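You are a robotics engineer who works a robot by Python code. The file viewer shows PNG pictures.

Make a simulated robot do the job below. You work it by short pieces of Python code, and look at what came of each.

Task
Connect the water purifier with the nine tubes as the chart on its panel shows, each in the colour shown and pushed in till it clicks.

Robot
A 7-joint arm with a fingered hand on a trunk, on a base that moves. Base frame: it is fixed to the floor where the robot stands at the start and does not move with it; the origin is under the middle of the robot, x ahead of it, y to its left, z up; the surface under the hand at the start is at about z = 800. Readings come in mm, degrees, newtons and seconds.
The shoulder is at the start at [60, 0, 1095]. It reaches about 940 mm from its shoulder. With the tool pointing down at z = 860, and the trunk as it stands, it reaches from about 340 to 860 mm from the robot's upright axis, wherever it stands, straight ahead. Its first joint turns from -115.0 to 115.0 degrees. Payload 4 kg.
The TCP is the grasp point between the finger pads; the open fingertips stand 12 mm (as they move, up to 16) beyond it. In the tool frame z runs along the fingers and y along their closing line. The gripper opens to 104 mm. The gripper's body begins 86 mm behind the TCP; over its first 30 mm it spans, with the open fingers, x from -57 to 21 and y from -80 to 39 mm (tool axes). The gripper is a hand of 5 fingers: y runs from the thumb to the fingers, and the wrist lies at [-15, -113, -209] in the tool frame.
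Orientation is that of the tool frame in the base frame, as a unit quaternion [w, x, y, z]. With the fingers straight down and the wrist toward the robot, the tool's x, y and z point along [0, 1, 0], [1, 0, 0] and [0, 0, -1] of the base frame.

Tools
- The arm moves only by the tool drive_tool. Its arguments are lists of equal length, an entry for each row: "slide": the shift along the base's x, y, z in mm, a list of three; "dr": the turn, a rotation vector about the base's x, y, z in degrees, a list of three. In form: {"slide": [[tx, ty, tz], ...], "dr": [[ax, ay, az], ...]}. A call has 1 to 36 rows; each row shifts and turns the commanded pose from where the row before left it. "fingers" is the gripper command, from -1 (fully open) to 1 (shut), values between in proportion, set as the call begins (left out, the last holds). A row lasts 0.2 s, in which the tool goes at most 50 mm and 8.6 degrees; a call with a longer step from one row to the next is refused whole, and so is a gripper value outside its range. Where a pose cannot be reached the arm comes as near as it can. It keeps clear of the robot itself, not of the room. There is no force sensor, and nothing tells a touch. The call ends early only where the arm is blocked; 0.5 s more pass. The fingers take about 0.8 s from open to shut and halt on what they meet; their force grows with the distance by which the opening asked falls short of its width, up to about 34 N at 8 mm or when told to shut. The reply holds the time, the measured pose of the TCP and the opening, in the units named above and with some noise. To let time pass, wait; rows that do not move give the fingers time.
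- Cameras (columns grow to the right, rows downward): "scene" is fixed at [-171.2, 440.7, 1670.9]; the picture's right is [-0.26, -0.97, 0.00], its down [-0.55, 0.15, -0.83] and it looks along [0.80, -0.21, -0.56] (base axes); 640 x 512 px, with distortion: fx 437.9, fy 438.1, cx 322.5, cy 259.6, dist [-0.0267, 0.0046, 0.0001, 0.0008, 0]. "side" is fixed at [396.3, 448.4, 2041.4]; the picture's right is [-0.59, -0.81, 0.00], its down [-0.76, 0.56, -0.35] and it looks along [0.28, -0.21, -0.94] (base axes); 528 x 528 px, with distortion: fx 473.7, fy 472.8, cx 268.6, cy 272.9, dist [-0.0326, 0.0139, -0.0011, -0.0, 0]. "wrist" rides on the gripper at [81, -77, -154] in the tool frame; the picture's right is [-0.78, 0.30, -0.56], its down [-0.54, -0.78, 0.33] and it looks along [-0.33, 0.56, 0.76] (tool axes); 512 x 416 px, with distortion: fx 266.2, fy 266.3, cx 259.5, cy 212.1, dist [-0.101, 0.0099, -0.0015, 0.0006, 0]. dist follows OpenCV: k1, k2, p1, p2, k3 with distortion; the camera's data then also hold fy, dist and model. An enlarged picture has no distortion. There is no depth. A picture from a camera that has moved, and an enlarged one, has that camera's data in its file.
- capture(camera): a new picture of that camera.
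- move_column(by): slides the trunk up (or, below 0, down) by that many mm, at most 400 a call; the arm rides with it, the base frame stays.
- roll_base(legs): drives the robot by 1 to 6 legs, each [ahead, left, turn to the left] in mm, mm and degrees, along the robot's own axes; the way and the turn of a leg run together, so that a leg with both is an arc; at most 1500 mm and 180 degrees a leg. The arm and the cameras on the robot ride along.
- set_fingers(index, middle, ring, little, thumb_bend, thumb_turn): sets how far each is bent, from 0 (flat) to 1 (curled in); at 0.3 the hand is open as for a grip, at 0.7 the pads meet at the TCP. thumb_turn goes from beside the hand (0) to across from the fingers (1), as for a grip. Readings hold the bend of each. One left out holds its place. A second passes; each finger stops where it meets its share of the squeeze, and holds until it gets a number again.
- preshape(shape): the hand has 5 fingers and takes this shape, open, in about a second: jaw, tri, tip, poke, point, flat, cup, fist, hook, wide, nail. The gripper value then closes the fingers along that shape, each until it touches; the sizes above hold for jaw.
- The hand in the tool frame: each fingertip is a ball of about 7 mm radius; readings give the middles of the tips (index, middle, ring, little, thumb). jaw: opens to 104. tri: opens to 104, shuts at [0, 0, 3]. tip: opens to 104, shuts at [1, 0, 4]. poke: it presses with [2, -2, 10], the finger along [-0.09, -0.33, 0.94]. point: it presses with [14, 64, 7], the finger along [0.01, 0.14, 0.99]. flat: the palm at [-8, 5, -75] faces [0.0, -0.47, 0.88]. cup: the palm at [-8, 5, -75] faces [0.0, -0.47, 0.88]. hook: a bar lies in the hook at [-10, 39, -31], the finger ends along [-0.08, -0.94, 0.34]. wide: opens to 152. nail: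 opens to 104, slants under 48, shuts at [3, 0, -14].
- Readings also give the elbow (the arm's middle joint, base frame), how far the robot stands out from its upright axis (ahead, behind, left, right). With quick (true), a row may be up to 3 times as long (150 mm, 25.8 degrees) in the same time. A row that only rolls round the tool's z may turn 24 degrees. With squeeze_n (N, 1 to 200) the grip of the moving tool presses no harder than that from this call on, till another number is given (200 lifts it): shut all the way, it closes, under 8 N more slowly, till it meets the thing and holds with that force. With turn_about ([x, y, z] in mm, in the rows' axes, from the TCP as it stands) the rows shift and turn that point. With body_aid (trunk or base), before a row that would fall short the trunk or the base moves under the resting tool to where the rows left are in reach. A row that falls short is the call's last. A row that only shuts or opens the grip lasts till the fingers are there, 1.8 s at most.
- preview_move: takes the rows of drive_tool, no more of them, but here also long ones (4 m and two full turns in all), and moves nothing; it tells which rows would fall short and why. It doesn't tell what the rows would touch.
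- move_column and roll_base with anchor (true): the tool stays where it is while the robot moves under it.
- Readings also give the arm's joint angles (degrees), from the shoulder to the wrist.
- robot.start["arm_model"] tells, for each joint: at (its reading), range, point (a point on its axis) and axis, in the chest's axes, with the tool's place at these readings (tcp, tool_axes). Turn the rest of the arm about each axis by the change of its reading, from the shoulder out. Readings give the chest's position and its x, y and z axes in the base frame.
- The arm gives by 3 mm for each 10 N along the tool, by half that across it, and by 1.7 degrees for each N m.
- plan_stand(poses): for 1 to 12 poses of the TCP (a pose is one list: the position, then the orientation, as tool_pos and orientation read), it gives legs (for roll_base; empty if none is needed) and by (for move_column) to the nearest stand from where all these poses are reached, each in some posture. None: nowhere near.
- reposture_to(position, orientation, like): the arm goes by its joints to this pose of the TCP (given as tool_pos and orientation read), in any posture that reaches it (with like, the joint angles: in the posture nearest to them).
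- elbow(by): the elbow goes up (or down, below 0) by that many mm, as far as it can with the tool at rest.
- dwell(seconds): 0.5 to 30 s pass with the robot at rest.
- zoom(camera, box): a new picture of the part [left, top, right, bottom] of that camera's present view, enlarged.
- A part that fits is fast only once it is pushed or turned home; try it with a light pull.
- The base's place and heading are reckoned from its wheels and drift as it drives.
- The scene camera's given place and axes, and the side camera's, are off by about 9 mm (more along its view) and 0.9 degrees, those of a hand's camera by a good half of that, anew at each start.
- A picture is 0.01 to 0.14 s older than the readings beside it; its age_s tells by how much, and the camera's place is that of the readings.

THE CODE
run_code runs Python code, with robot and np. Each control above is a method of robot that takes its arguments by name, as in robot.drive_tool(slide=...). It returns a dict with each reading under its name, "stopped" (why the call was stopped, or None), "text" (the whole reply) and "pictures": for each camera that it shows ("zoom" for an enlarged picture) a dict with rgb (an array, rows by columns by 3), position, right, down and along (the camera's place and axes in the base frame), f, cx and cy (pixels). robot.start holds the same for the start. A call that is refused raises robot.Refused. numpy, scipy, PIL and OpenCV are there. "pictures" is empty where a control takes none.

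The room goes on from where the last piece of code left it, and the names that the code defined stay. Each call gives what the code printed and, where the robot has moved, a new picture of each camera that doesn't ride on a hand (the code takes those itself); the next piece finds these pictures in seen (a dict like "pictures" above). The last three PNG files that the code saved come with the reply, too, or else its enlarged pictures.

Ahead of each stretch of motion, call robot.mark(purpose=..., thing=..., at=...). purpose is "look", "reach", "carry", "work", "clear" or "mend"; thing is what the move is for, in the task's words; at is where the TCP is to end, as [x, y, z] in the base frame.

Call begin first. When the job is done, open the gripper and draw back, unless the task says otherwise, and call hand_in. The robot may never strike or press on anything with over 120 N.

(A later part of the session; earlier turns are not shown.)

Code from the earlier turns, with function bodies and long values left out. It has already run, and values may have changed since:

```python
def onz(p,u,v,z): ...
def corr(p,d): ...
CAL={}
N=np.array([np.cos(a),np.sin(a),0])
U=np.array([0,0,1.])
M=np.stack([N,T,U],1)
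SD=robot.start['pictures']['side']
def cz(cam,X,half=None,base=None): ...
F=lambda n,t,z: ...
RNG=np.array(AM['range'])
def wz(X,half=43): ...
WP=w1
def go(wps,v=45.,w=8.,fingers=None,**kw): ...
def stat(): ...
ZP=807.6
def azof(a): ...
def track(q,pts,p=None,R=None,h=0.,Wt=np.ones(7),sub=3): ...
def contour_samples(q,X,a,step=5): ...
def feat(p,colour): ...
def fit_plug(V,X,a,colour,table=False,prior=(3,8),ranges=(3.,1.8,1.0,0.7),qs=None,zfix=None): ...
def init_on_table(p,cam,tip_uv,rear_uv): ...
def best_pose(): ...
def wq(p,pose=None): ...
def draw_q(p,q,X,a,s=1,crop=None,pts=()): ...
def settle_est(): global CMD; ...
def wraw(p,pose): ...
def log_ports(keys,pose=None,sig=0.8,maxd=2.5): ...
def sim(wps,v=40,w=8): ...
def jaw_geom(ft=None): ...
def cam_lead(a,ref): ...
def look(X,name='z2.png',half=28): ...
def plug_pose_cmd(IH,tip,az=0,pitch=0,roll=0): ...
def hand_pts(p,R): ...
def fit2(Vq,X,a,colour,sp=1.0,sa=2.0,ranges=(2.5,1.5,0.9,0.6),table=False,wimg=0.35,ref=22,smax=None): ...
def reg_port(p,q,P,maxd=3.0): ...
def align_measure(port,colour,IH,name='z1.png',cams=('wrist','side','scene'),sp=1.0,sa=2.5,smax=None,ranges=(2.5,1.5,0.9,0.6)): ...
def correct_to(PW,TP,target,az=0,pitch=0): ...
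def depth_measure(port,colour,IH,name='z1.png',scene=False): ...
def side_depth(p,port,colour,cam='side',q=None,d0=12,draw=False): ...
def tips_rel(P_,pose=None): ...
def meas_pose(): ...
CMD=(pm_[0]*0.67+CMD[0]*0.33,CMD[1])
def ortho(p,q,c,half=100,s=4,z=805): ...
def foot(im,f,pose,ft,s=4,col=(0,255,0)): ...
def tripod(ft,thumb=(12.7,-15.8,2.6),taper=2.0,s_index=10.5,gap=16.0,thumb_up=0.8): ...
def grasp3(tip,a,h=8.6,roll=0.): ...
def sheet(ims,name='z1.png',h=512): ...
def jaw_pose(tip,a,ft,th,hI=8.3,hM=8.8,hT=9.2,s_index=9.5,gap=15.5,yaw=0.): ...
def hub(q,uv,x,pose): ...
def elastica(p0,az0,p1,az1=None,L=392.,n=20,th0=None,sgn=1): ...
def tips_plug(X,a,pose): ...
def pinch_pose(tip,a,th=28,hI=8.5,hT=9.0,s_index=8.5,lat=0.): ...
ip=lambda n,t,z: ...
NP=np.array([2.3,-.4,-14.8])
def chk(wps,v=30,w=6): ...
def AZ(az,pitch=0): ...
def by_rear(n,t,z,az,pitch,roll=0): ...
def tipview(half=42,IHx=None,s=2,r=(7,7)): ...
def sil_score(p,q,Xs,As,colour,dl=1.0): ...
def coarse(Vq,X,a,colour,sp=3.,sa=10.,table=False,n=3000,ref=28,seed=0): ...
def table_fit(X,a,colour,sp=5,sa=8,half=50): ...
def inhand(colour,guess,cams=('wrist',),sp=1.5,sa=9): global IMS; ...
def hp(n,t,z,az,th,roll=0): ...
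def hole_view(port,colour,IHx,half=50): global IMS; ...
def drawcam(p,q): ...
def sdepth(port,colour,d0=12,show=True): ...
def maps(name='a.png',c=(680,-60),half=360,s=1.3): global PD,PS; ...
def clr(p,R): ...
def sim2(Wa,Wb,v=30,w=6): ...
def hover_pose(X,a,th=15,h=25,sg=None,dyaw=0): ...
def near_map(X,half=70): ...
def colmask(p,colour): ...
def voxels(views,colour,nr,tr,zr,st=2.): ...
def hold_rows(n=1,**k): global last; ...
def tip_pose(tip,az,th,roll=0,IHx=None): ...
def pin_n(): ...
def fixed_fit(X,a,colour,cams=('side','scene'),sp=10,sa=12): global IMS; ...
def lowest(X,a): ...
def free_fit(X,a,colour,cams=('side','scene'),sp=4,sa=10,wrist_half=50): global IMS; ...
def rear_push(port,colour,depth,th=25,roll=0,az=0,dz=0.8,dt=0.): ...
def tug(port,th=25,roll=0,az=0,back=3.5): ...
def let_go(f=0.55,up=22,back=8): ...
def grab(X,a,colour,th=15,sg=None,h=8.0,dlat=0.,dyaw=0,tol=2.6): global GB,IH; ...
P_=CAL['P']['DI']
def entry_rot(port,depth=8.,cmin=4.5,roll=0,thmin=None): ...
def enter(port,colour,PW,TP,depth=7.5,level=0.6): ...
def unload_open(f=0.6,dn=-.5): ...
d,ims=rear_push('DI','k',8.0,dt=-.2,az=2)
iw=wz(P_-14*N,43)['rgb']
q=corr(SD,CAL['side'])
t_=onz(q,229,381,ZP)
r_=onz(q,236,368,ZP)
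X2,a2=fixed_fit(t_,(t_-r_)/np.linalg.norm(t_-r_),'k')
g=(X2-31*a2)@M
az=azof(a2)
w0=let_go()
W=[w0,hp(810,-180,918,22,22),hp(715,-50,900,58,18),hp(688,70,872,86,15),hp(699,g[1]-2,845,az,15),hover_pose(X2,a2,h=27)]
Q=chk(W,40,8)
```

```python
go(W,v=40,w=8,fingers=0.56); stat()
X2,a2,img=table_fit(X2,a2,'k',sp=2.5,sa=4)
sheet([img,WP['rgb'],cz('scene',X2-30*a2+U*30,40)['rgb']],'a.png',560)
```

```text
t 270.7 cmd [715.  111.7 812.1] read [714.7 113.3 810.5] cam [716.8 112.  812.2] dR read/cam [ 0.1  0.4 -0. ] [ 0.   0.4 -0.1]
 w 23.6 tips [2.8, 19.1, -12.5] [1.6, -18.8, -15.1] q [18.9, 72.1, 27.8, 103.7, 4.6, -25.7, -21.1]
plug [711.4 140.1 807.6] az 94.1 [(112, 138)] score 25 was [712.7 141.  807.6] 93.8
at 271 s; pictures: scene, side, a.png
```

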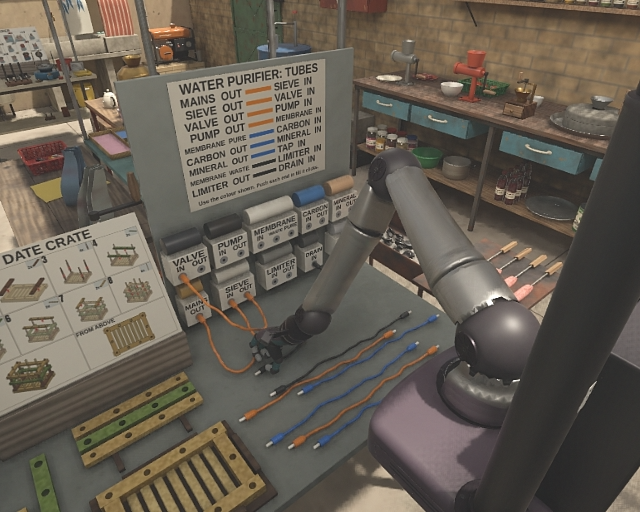

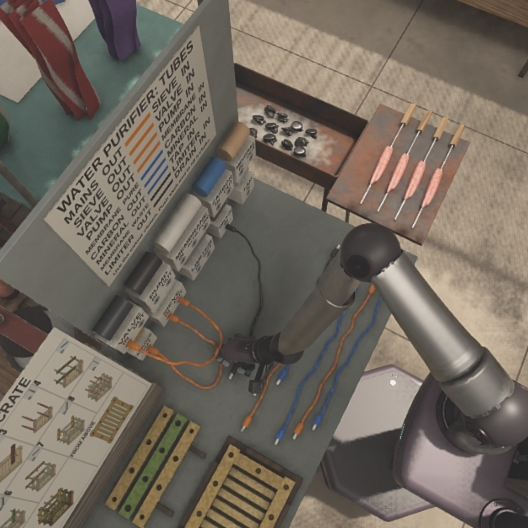

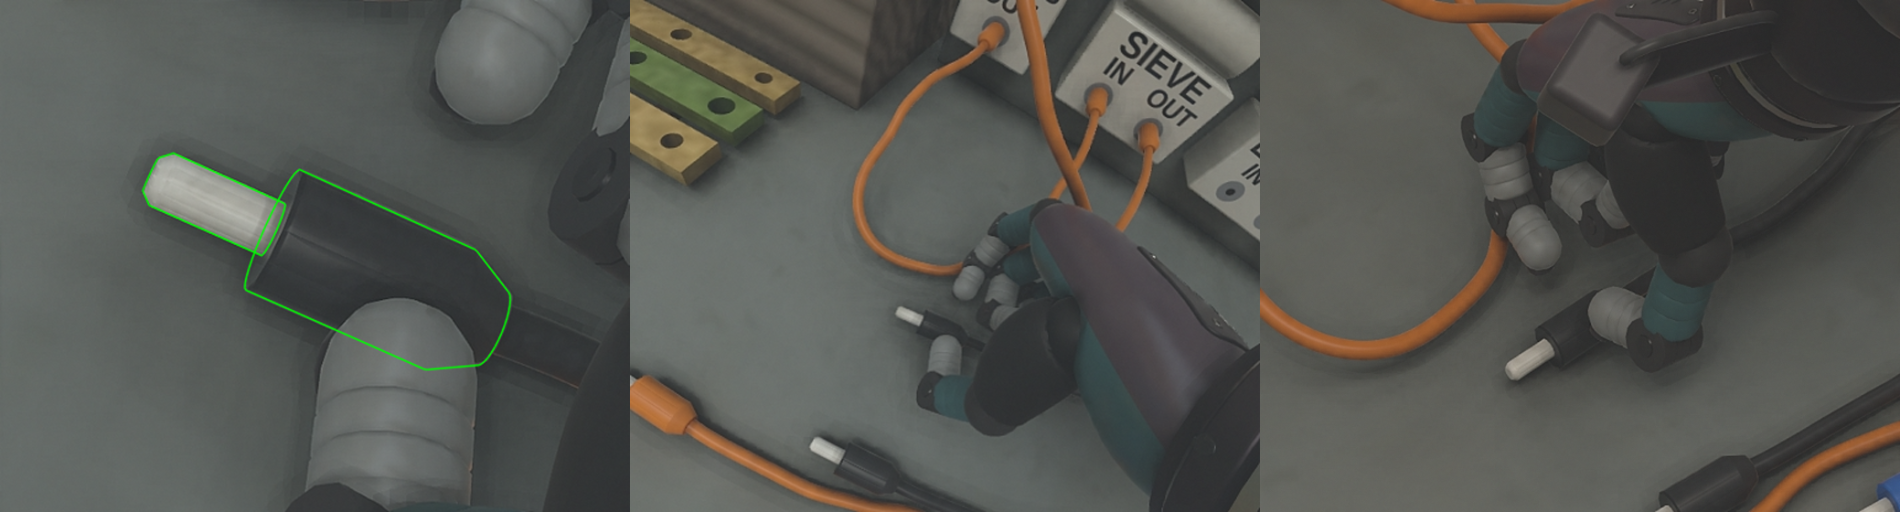

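```python
r=grab(X2,a2,'k',sg=32.5,h=7.8)
sheet((IMS if r else [tipview(55)])+[cz('scene',X2-30*a2+U*20,32)['rgb']],'a.png',500)
```

```text
down at [713.7 108.9 808.3] tips [2.8, 19.1, -12.5] [3.4, -18.5, -15.3]
t 273.2 cmd [714.  109.3 792.9] read [713.5 110.3 792.8] cam [714.6 110.2 793. ] dR read/cam [ 0.2  0.3 -0.5] [-0.   0.3 -0.6]
 w 10.5 tips [3.1, 10.7, -13.5] [3.2, -14.4, -14.7] q [19.4, 75.1, 27.6, 102.0, 2.7, -26.6, -21.1]
tip [711.8 140.9 804.8] az 93.9 pitch -3.2 | tool tip [33.1 -0.3 -3.4] theta 18.3 psi -0.1 cam lead 30.4 [(110, 143)] score 26
   index [-31.7 -10.9   0.1] thumb [-31.9  14.2   1.3] middle [-53.6   3.8  31.6]
at 273 s; pictures: scene, side, a.png
```

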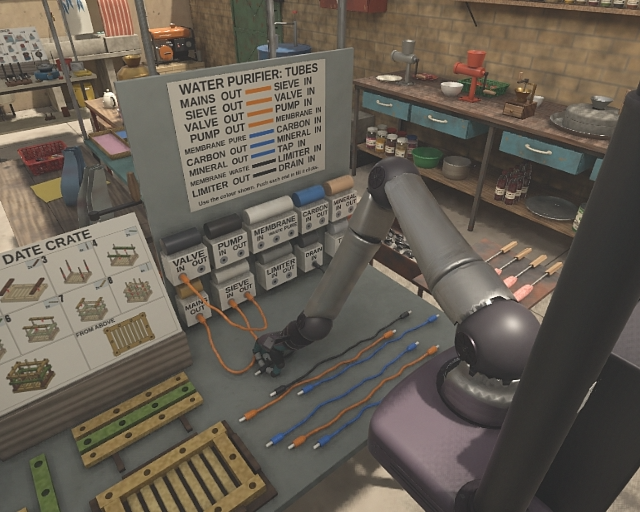

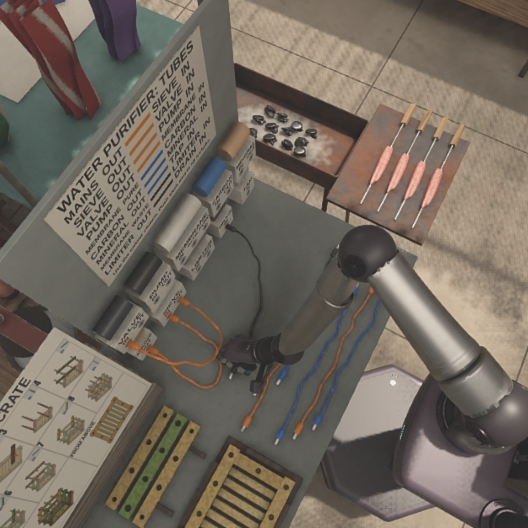

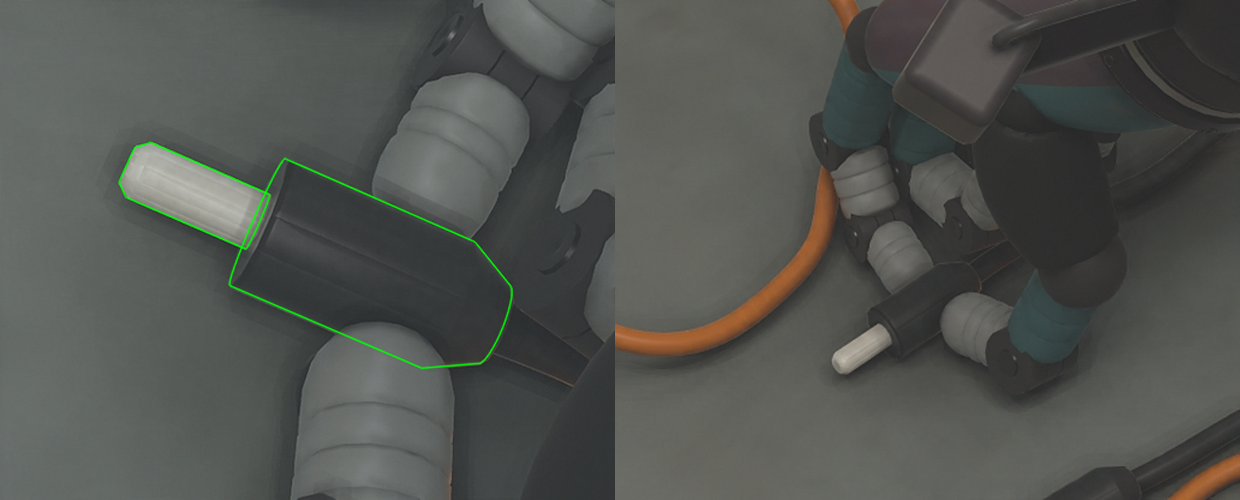

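```python
P_=CAL['P']['LO']; Pt=P_@M; print(Pt); az=azof(a2)
robot.mark(purpose='carry',thing='first black tube, free end to LIMITER OUT',at=list(map(float,hp(866,Pt[1],868,0,26)[0])))
c0=(CMD[0]+CMD[1]@NP)@M
go([hp(c0[0],c0[1],c0[2]+6,az,15)],v=6,fingers=1.0,squeeze_n=17)
W=[hp(709,102,826,az-2,16),hp(714,66,840,78,19),hp(742,18,850,58,22),hp(788,-30,858,36,25),hp(835,-78,865,14,26),hp(866,Pt[1],868.5,0,26)]
chk(W,20,6); go(W,v=20,w=6,fingers=1.0,squeeze_n=25); stat()
th_=np.radians(14); IH=inhand('k',(np.array([33.5,-.3,-5.0]),np.array([np.cos(th_),0,np.sin(th_)])),cams=('wrist','side'),sa=7)
sheet(IMS+[cz('scene',F(780,-60,830),100)['rgb']],'a.png',560)
```

```text
[ 918.7 -112.3  875.2]
clearance {'cam': 29, 'wrist': 111, 'flange': 79, 'thumb': 56} end q [ 19.  78.  32.  72.  76. -57. -16.] min|J6| 27.0 margin [ 86.  77. 115.  44.  88.  58. 151.] maxstep 6.0
t 278.3 cmd [ 870.4 -112.7  854.2] read [ 871.8 -112.   853.6] cam [ 872.1 -110.8  852.5] dR read/cam [ 0.  -0.1 -0.2] [ 0.1 -0.  -0.2]
 w 8.4 tips [4.2, 10.6, -13.3] [3.2, -14.4, -14.7] q [18.6, 77.9, 32.0, 71.7, 75.7, -57.5, -15.8]
tip [ 898.7 -107.6  879.3] az 5.1 pitch 19.2 | tool tip [ 35.8  -4.3 -11.2] theta 6.7 psi -4.9 cam lead 72.2 [(111, 140), (40, 55)] score 46
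   index [-32.8 -12.1  -1.5] thumb [-31.8  12.9  -0.6] middle [-49.8   1.8  42. ]
at 278 s; pictures: scene, side, a.png
```

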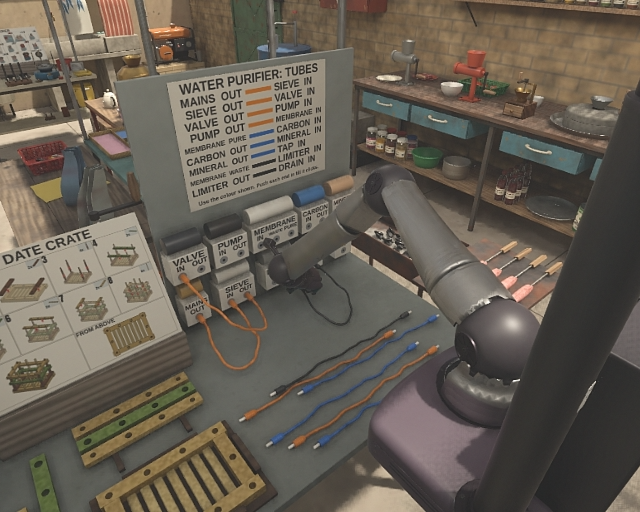

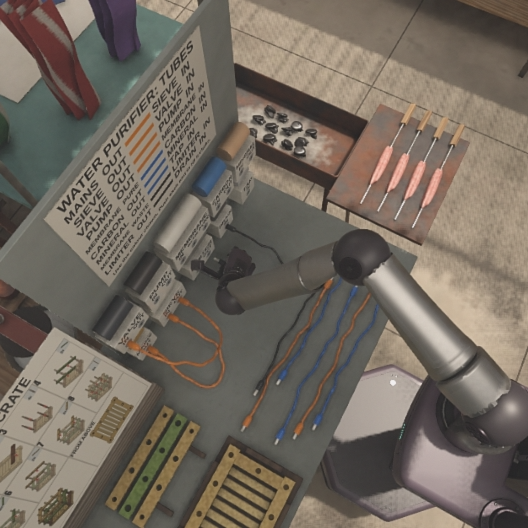

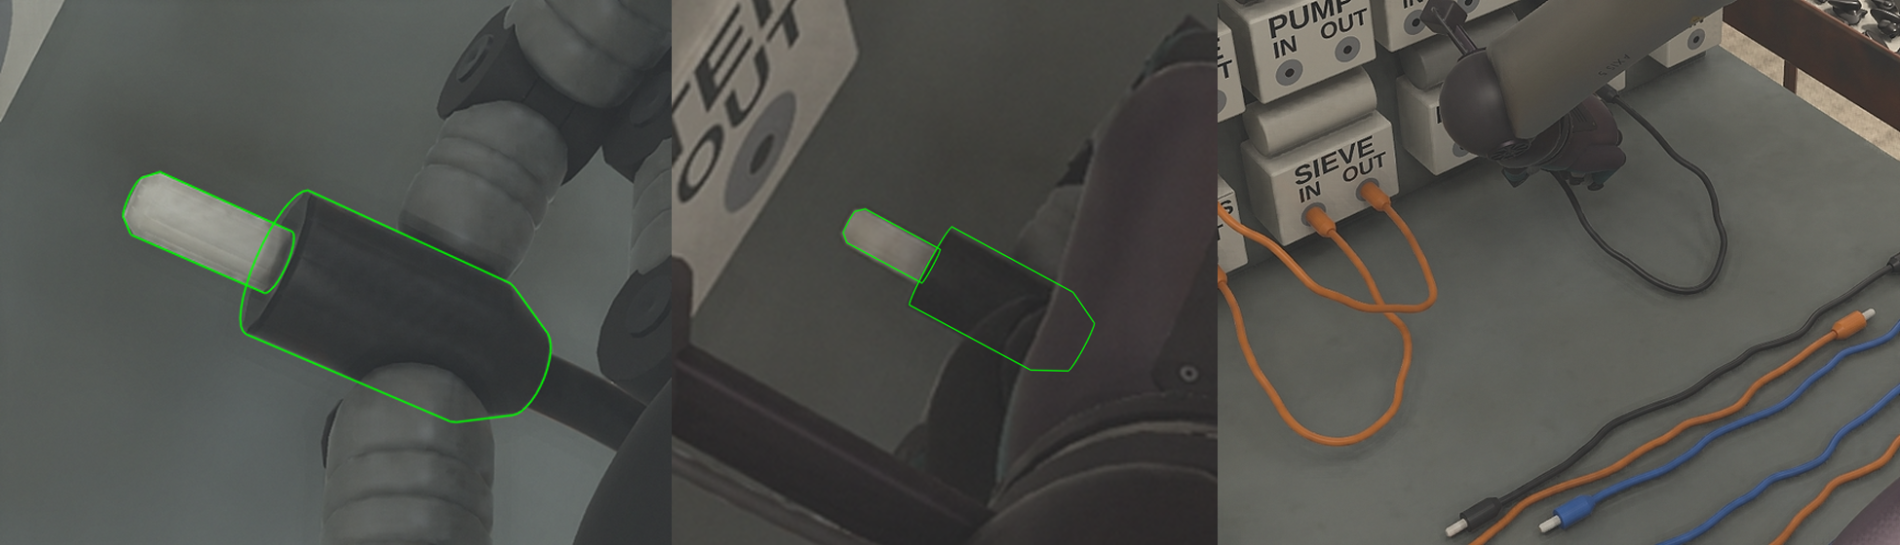

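```python
robot.mark(purpose='work',thing='push black tube into LIMITER OUT',at=list(map(float,hp(891,Pt[1],875,0,25)[0])))
eaz,eth=0.,25.5
print(clr(*tip_pose(P_+N*3.5,eaz,eth)))
go([tip_pose(P_+F(-6,-.3,-2.3),eaz,eth)],v=7,w=3); stat()
IH=inhand('k',IH,sp=.8,sa=3)
IH,PW,TP=align_measure('LO','k',IH,name='a.png',cams=('wrist','side'))
```

```text
{'cam': np.float64(3.1795904105156296), 'wrist': np.float64(85.48890601115886), 'flange': np.float64(54.186285216352985), 'thumb': np.float64(31.59615786780853)}
t 279.4 cmd [ 885.2 -116.9  847.3] read [ 886.6 -115.2  847.1] cam [ 887.6 -116.   846.6] dR read/cam [ 0.1 -0.3 -0.5] [ 0.1 -0.2 -0.5]
 w 8.4 tips [4.2, 10.6, -13.3] [3.2, -14.4, -14.7] q [18.1, 80.0, 32.3, 67.0, 77.1, -56.9, -19.4]
tip [ 914.2 -112.8  871.2] az 4.1 pitch 17.6 | tool tip [35.4 -3.5 -9.8] theta 8.0 psi -4.2 cam lead 67.6 [(122, 141)] score 27
   index [-32.3 -11.7  -0.8] thumb [-31.7  13.3   0.3] middle [-50.5   1.9  42.4]
wrist port (array([ 0.8, -0.3,  0.3]), np.float64(0.25)) | side port (array([-0.1,  0.1, -0. ]), np.float64(0.33)) | 
 tip-port (n,t,z) [-3.6 -1.4 -5.2] az 3.4 pitch 16.4 predicted [-4.5 -0.5 -4. ] [(124, 140), (38, 54)]
at 279 s; pictures: scene, side, a.png
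```

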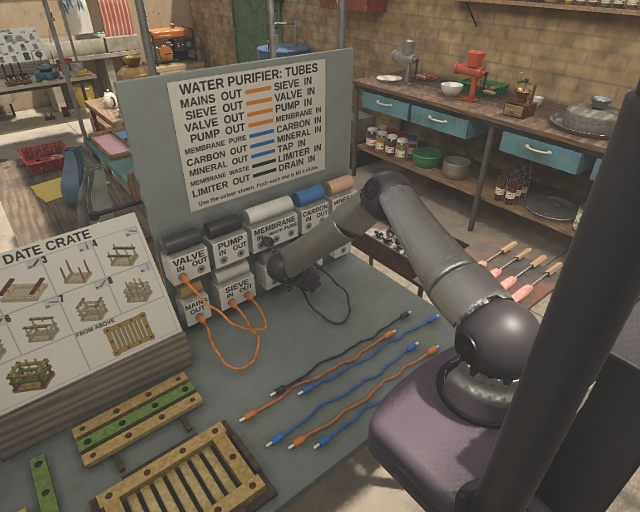

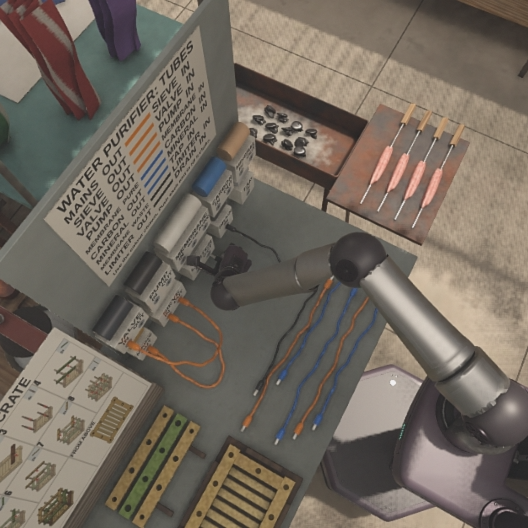

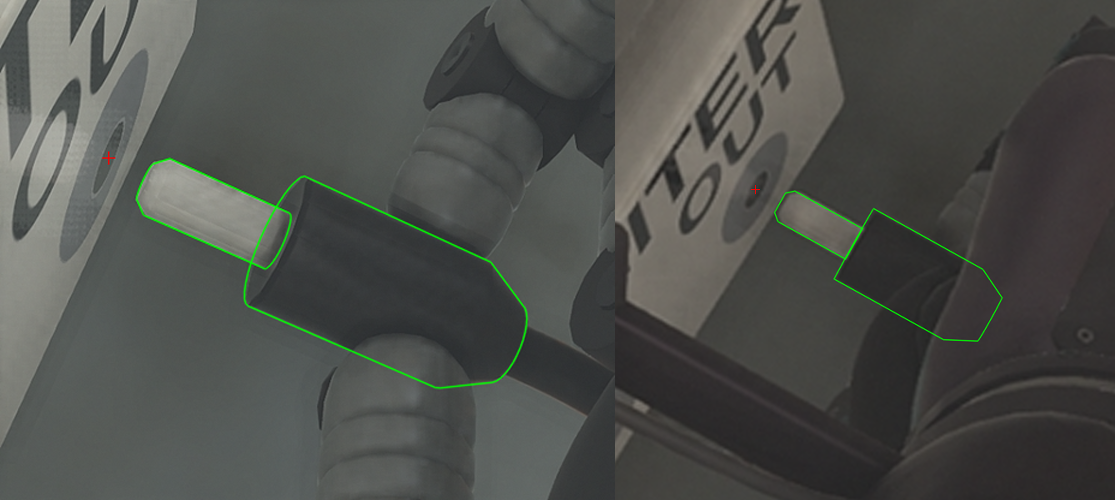

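```python
e=np.array([-3.7,-1.15,-4.7]); sl=np.tan(np.radians(17))
at=lambda d,z,t=0.:(TP[0]+F(d-e[0],t-e[1],z-e[2]),CMD[1])
go([at(-2.2,-1.2),at(3.8,.9)],v=3.5,w=2); stat()
IHb,PW,TP=hole_view('LO','k',IH); sheet(IMS,'a.png',560)
```

```text
t 281.1 cmd [ 894.  -114.9  852.6] read [ 894.6 -115.6  851.2] cam [ 894.5 -113.9  852.5] dR read/cam [ 0.1 -0.3 -0.3] [ 0.2 -0.2 -0.5]
 w 7.9 tips [3.2, 9.8, -13.8] [1.1, -12.6, -16.0] q [17.6, 80.2, 32.8, 65.1, 78.2, -57.2, -21.2]
 tip-port [ 2.9 -0.4 -1.2] az 1.9 pitch 15.2 hand says [ 4.4 -0.2 -0.3] [(60, 90), (17, 36)] | theta 10.5 index [-31.8 -10.9  -0.1] thumb [-33.3  11.6   1.6] cam clr 4
at 281 s; pictures: scene, side, a.png
```

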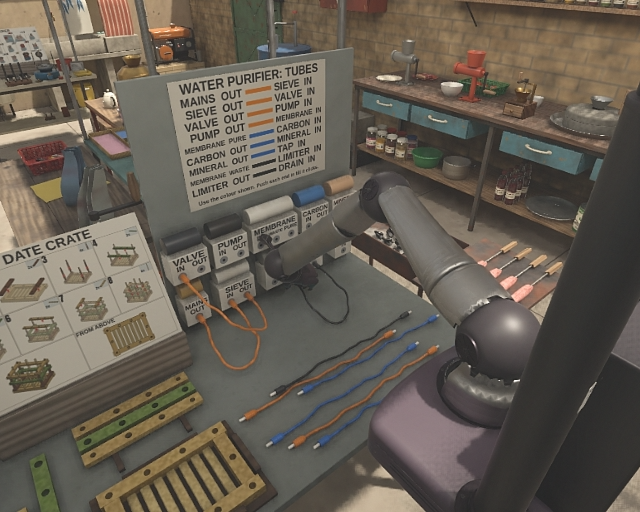

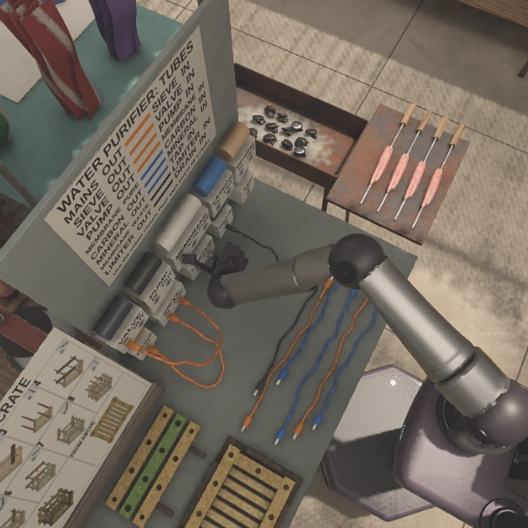

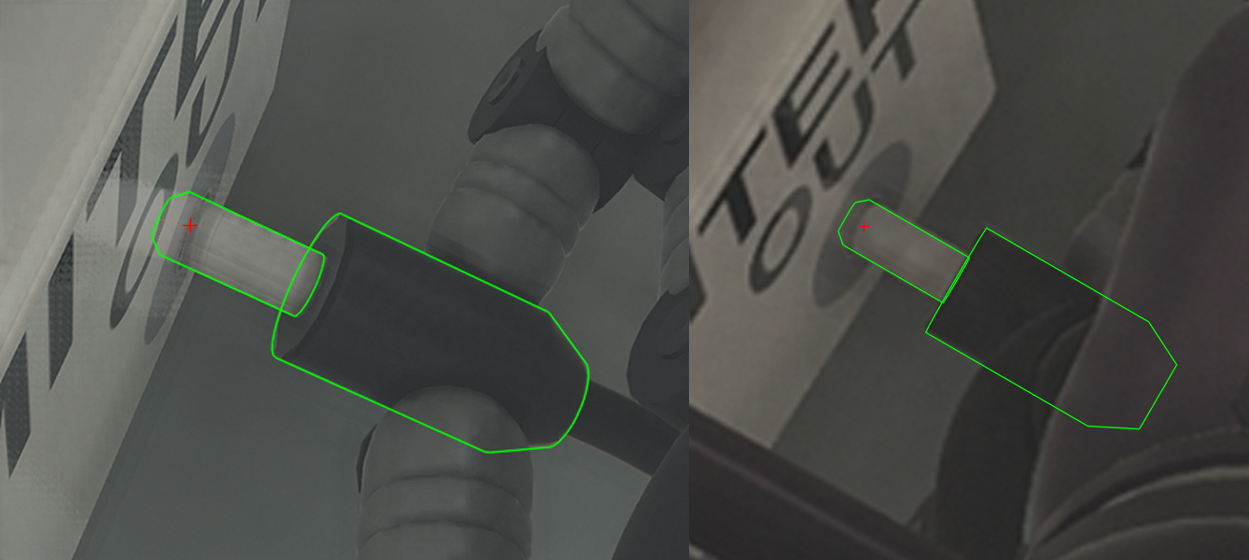

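```python
c0=pin_n(); print(c0)
W=[hp(c0[0]+2,c0[1]+.4,c0[2]+3.5,0,26.2),hp(c0[0]+4,c0[1]+.8,c0[2]+7,0,27),hp(c0[0]+7.2,c0[1]+1.1,c0[2]+9.8,0,28)]
print(clr(*W[-1])); go(W,v=3,w=2); stat()
th_=np.radians(24); IHc,PW,TP=hole_view('LO','k',(IHb[0]+np.array([-2,1,8.]),np.array([np.cos(th_),-.02,np.sin(th_)]))); sheet(IMS,'a.png',560)
```

```text
[ 890.2 -114.4  866.2]
{'cam': np.float64(3.6416899245340346), 'wrist': np.float64(85.77208614490269), 'flange': np.float64(51.33267546339391), 'thumb': np.float64(26.856587060485253)}
t 283.0 cmd [ 902.3 -113.7  861.8] read [ 899.6 -115.   859.8] cam [ 899.3 -114.9  858.8] dR read/cam [ 0.3  0.2 -0.6] [ 0.4  0.2 -0.6]
 w 7.2 tips [3.2, 9.8, -13.8] [1.2, -13.7, -15.6] q [17.6, 79.7, 32.6, 65.6, 76.9, -56.5, -18.9]
 tip-port [ 6.9 -0.2  0.4] az 2.0 pitch 3.3 hand says [ 9.  -1.7 -0.8] [(53, 90), (19, 36)] | theta 24.5 index [-30.4 -11.2  -1. ] thumb [-31.9  12.4  -0. ] cam clr 5
at 283 s; pictures: scene, side, a.png
```

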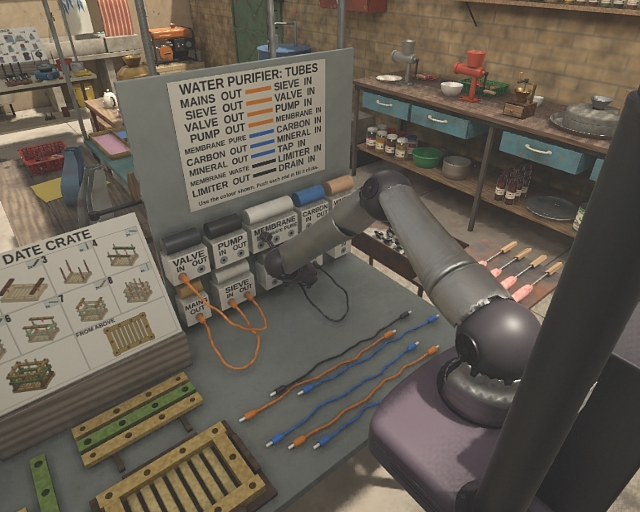

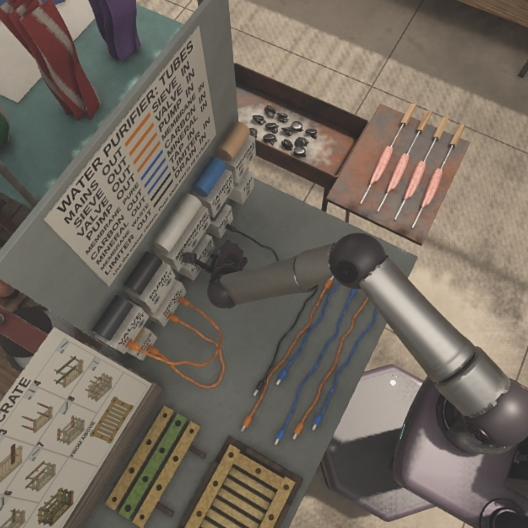

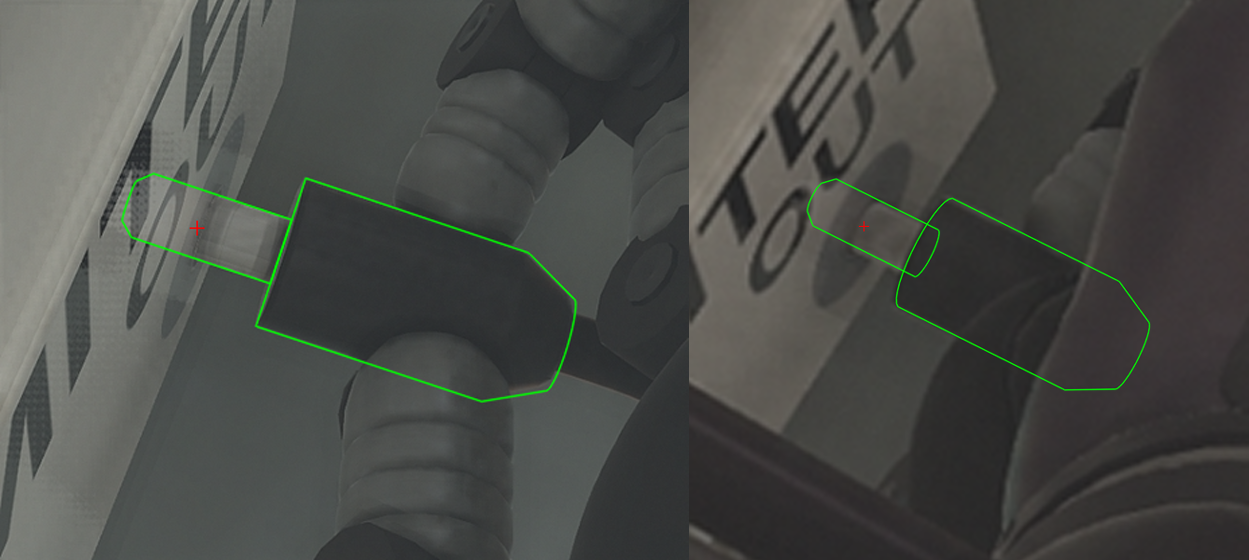

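```python
hold_rows(fingers=0.6)
d,ims=rear_push('LO','k',7.6,dt=-.3,az=1)
sheet(ims,'a.png',560)
```

```text
t 288.1 cmd [ 883.2 -112.9  862. ] read [ 882.4 -112.8  861.6] cam [ 882.6 -111.4  860.4] dR read/cam [ 0.4  0.  -0.1] [ 0.3  0.1 -0.3]
 w 2.0 tips [4.0, 6.1, -13.9] [1.8, -9.9, -16.2] q [18.7, 77.8, 32.8, 69.3, 78.0, -57.0, -20.7]
t 289.5 cmd [ 895.7 -112.9  861.1] read [ 890.2 -114.5  857.7] cam [ 889.3 -112.   860. ] dR read/cam [ 0.4  0.  -0.2] [ 0.3  0.1 -0.3]
 w 0.0 tips [3.7, 5.4, -13.8] [2.2, -10.0, -14.8] q [18.2, 79.0, 33.0, 66.5, 78.8, -56.9, -22.7]
[ 885.6 -113.   873.2]
  side depth (array([16.6,  0.7, -0. ]), -0.0, [(31, 36)])
at 289 s; pictures: scene, side, a.png
```

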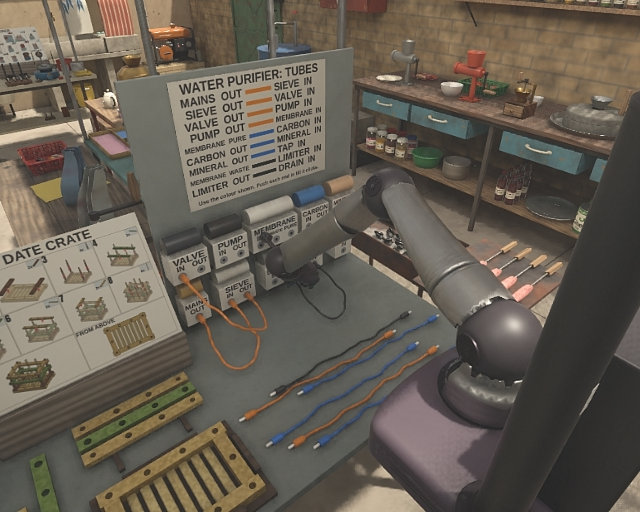

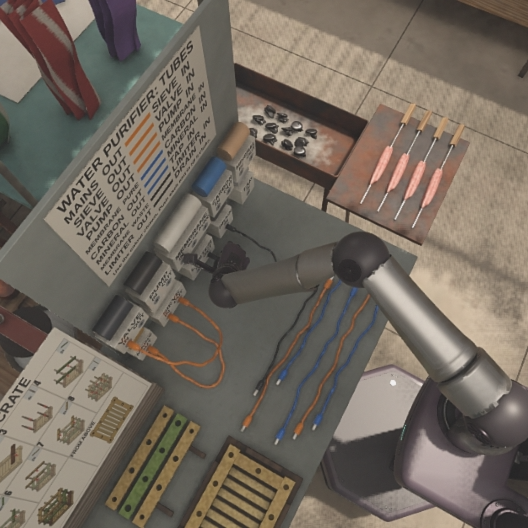

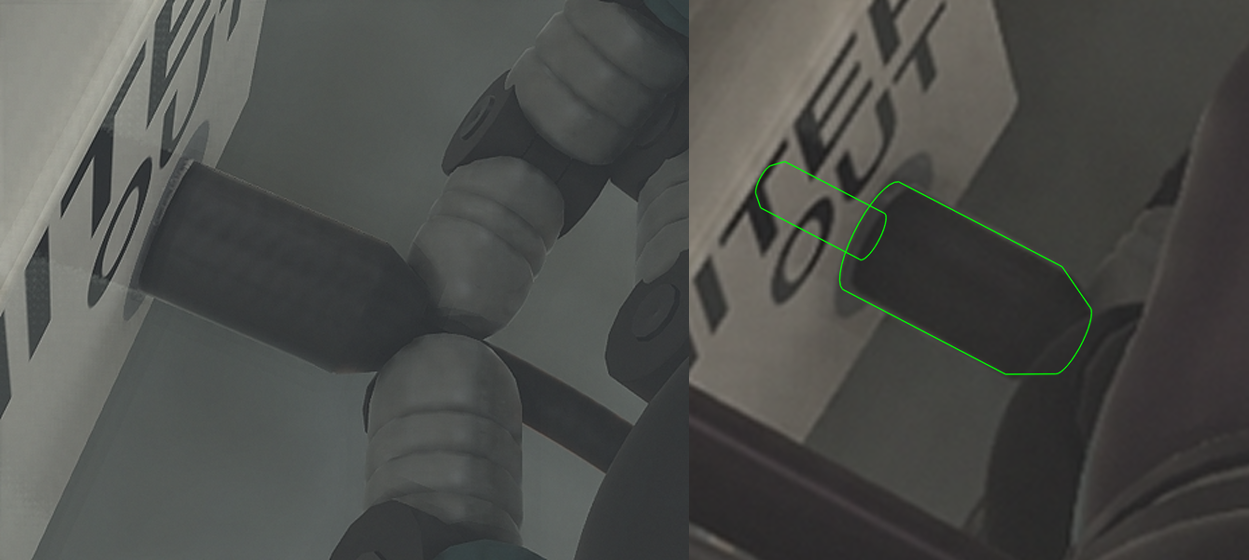

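```python
tug('LO'); iw=wz(P_-14*N,43)['rgb']
X2,a2=fixed_fit(F(629,-337,ZP),AZ(-90),'k',sp=3,sa=5); im0=IMS
g=(X2-31*a2)@M; az=azof(a2)
robot.mark(purpose='clear',thing='black tube at LIMITER OUT',at=list(map(float,hp(877,-112,900,0,25)[0])))
w0=let_go(up=26)
robot.mark(purpose='reach',thing='second black tube, right end',at=list(map(float,hp(*g,az,15)[0])))
W=[w0,hp(835,-145,928,-14,23),hp(720,-240,905,-58,18),hp(g[0]+4,g[1]+4,852,az+4,15),hover_pose(X2,a2,h=30)]
Q=chk(W,40,8); print(Q[::3].round())
if np.minimum(Q-RNG[:,0],RNG[:,1]-Q).min()>6:
    go(W,v=40,w=8,fingers=0.55); stat()
    X2,a2,img=table_fit(X2,a2,'k',sp=2.5,sa=4)
    sheet([iw,img,WP['rgb']],'a.png',560)
```

```text
t 290.9 cmd [ 885.2 -112.9  861.1] read [ 887.2 -113.4  861.2] cam [ 888.7 -112.4  860.6] dR read/cam [ 0.4 -0.3 -0.2] [ 0.4 -0.2 -0.3]
 w 0.0 tips [3.7, 5.1, -12.9] [2.2, -10.0, -14.8] q [18.5, 78.1, 32.9, 68.2, 78.2, -56.9, -21.3]
pulled [-1.9  0.3  2. ]
plug [ 627.6 -336.2  807.6] az -92.2 [(6, 48), (38, 45)] score 27
clearance {'cam': 14, 'wrist': 97, 'flange': 66, 'thumb': 43} end q [ 42.  84.  33.  60. 121. -86.  10.] min|J6| 58.0 margin [ 70.  71. 111.  58.  43.  29. 150.] maxstep 5.0
[[ 19.  76.  33.  70.  79. -58. -22.]
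 [ 23.  71.  35.  74.  91. -71. -16.]
 [ 27.  72.  35.  72. 102. -79.  -7.]
 [ 34.  75.  35.  69. 111. -85.   1.]
 [ 42.  81.  34.  63. 120. -86.   9.]]
t 295.4 cmd [ 628.3 -306.8  815.1] read [ 627.6 -306.9  814.2] cam [ 628.9 -305.5  815.4] dR read/cam [-0.1 -0.1 -0.2] [-0.3 -0.1 -0.4]
 w 24.1 tips [2.1, 18.6, -13.8] [1.9, -20.1, -15.5] q [41.7, 83.9, 32.9, 60.8, 120.9, -85.3, 10.7]
plug [ 627.7 -336.1  807.6] az -93.3 [(110, 137)] score 24 was [ 627.6 -336.2  807.6] -92.2
at 295 s; pictures: scene, side, a.png
```

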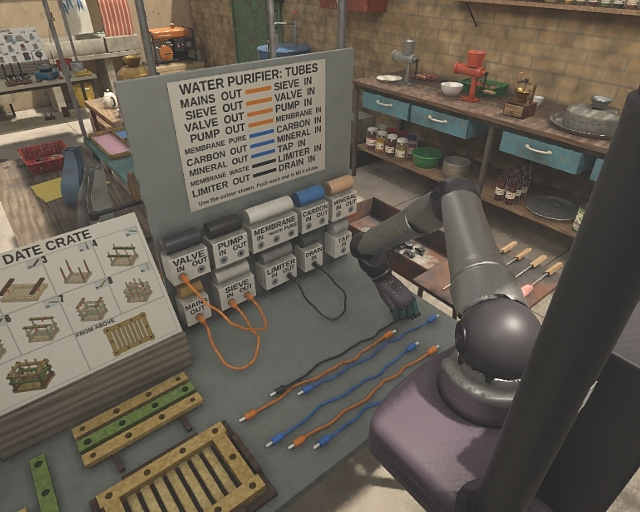

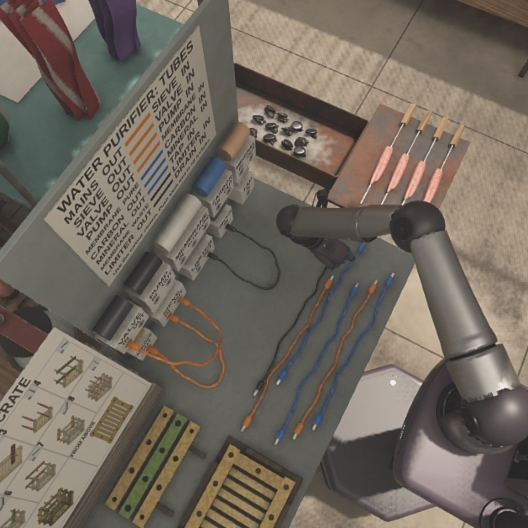

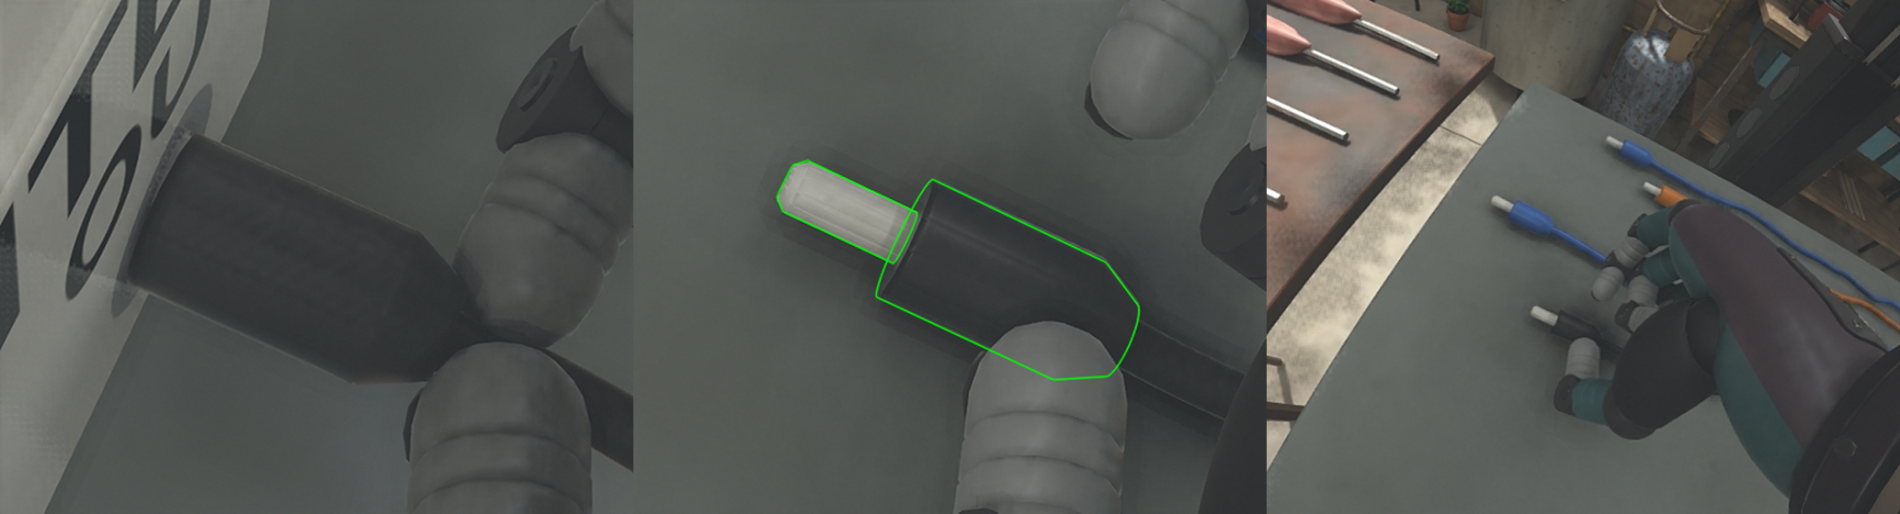

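```python
r=grab(X2,a2,'k',sg=32,h=8.4); im0=IMS
def seat_view(port,cam='side',s=5,half=60):
    P_=CAL['P'][port]; p=cz(cam,P_-14*N); q=corr(p,CAL[cam]); return [draw_q(p,q,None,None,s,(P_-14*N,half)),draw_q(p,q,P_+15.1*N,N,s,(P_-14*N,half))]
sheet(im0+seat_view('LO')+seat_view('DI')[1:],'a.png',500)
```

```text
down at [ 629.8 -304.8  808.8] tips [2.1, 18.6, -13.8] [1.9, -20.1, -15.5]
t 298.0 cmd [ 629.  -305.7  793.5] read [ 628.5 -306.1  793.8] cam [ 630.2 -306.4  793.6] dR read/cam [-0.2 -0.  -0.2] [-0.1  0.1 -0.3]
 w 10.9 tips [4.5, 12.3, -13.8] [3.2, -13.7, -16.3] q [40.8, 87.2, 32.5, 57.2, 120.9, -85.1, 10.6]
tip [ 627.9 -336.1  806.1] az -93.1 pitch -2.2 | tool tip [32.3 -0.4 -4.2] theta 17.4 psi -0.3 cam lead 34.7 [(113, 143)] score 24
   index [-29.5 -12.6   0.8] thumb [-31.3  13.4   2.8] middle [-53.    3.4  32.5]
at 298 s; pictures: scene, side, a.png
```

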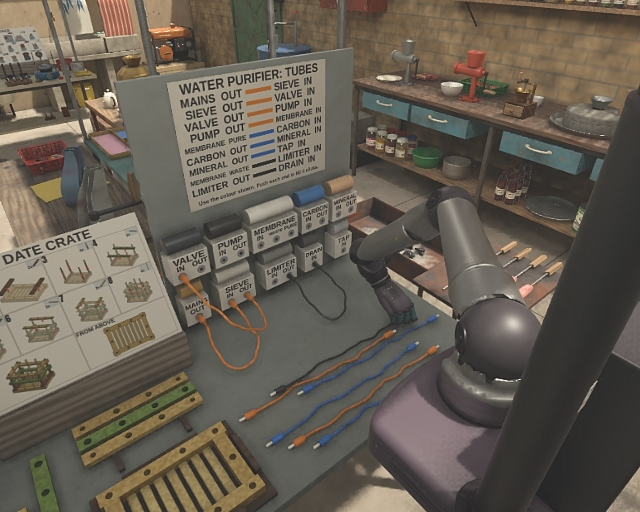

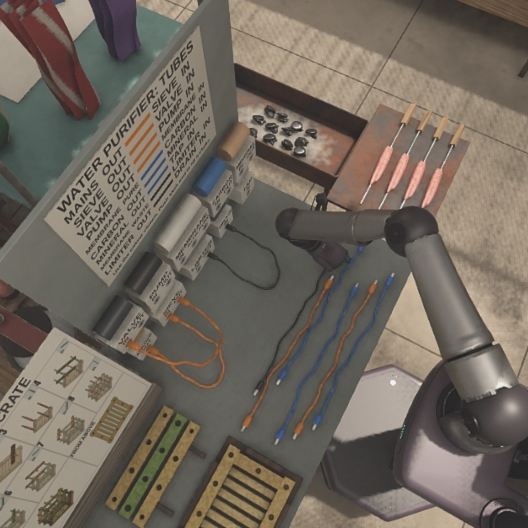

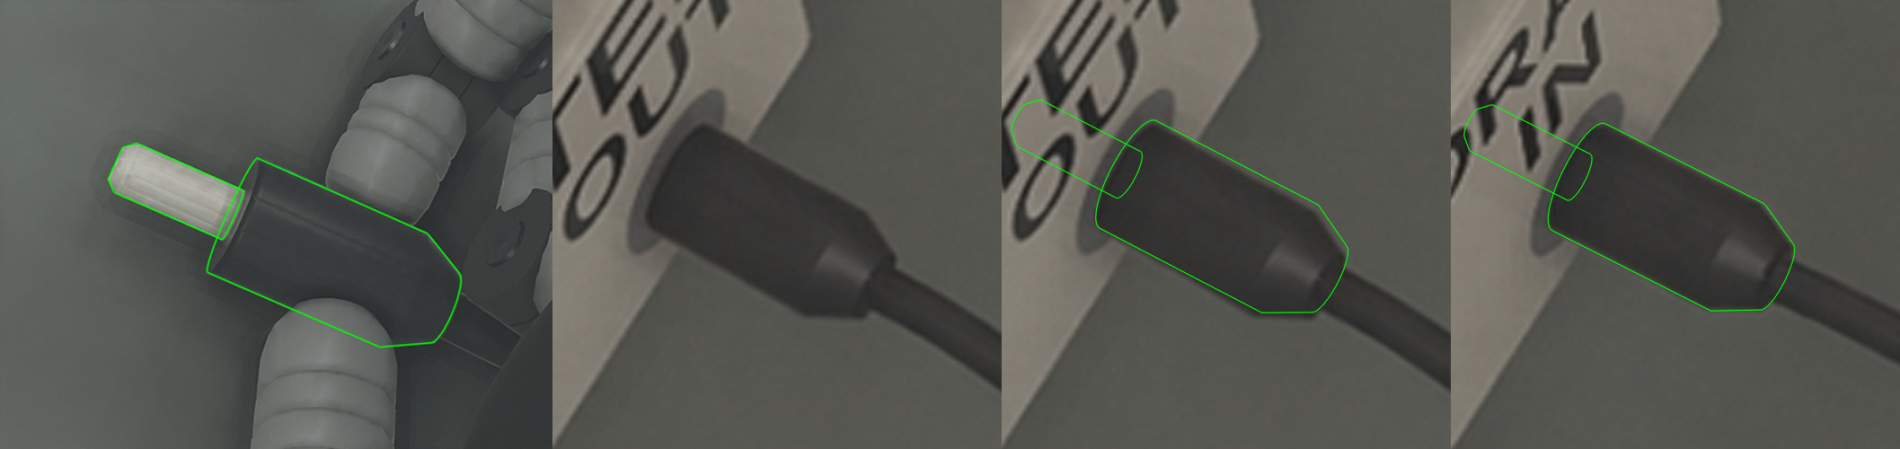

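```python
P_=CAL['P']['MW']; Pt=P_@M; print(Pt); az=azof(a2)
robot.mark(purpose='carry',thing='second black tube, right end to MEMBRANE WASTE',at=list(map(float,hp(866,Pt[1],1013,0,17)[0])))
def lift_off(az,th=15,dz=6):
    c0=(CMD[0]+CMD[1]@NP)@M; go([hp(c0[0],c0[1],c0[2]+dz,az,th)],v=6,fingers=1.0,squeeze_n=17); return c0
c0=lift_off(az)
W=[hp(632,-303,838,az,18),hp(645,-290,885,-87,25),hp(688,-248,955,-71,30),hp(755,-178,1000,-46,29),hp(822,-110,1011,-19,23),hp(867,Pt[1],1013,0,17)]
chk(W,24,6); go(W,v=24,w=6,fingers=1.0,squeeze_n=27); stat()
th_=np.radians(11); IH=inhand('k',(np.array([33.,-.3,-6.5]),np.array([np.cos(th_),0,np.sin(th_)])),cams=('wrist','side'),sa=7)
sheet(IMS+[cz('scene',F(760,-20,860),100)['rgb']],'a.png',560)
```

```text
[ 918.7  -77.3 1015.4]
clearance {'cam': 50, 'wrist': 107, 'flange': 63, 'thumb': 47} end q [ 19.  64.  42.  72.  94. -72. -39.] min|J6| 72.0 margin [ 71.  70. 105.  57.  43.  28. 133.] maxstep 6.0
t 304.7 cmd [869.1 -77.7 998.2] read [870.1 -77.5 998. ] cam [869.8 -77.9 999.6] dR read/cam [ 0.1 -0.4  0. ] [-0.  -0.3 -0.1]
 w 7.1 tips [2.8, 9.7, -14.5] [2.4, -12.8, -15.0] q [19.5, 63.7, 42.2, 72.1, 93.3, -71.2, -38.2]
tip [ 899.1  -74.9 1016.6] az 3.2 pitch 6.5 | tool tip [33.4 -2.9 -8.5] theta 10.7 psi -3.2 cam lead 59.7 [(119, 140), (17, 59)] score 28
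   index [-31.9 -10.8   0.2] thumb [-31.1  11.7   0.5] middle [-50.8   2.   40.7]
at 305 s; pictures: scene, side, a.png
```

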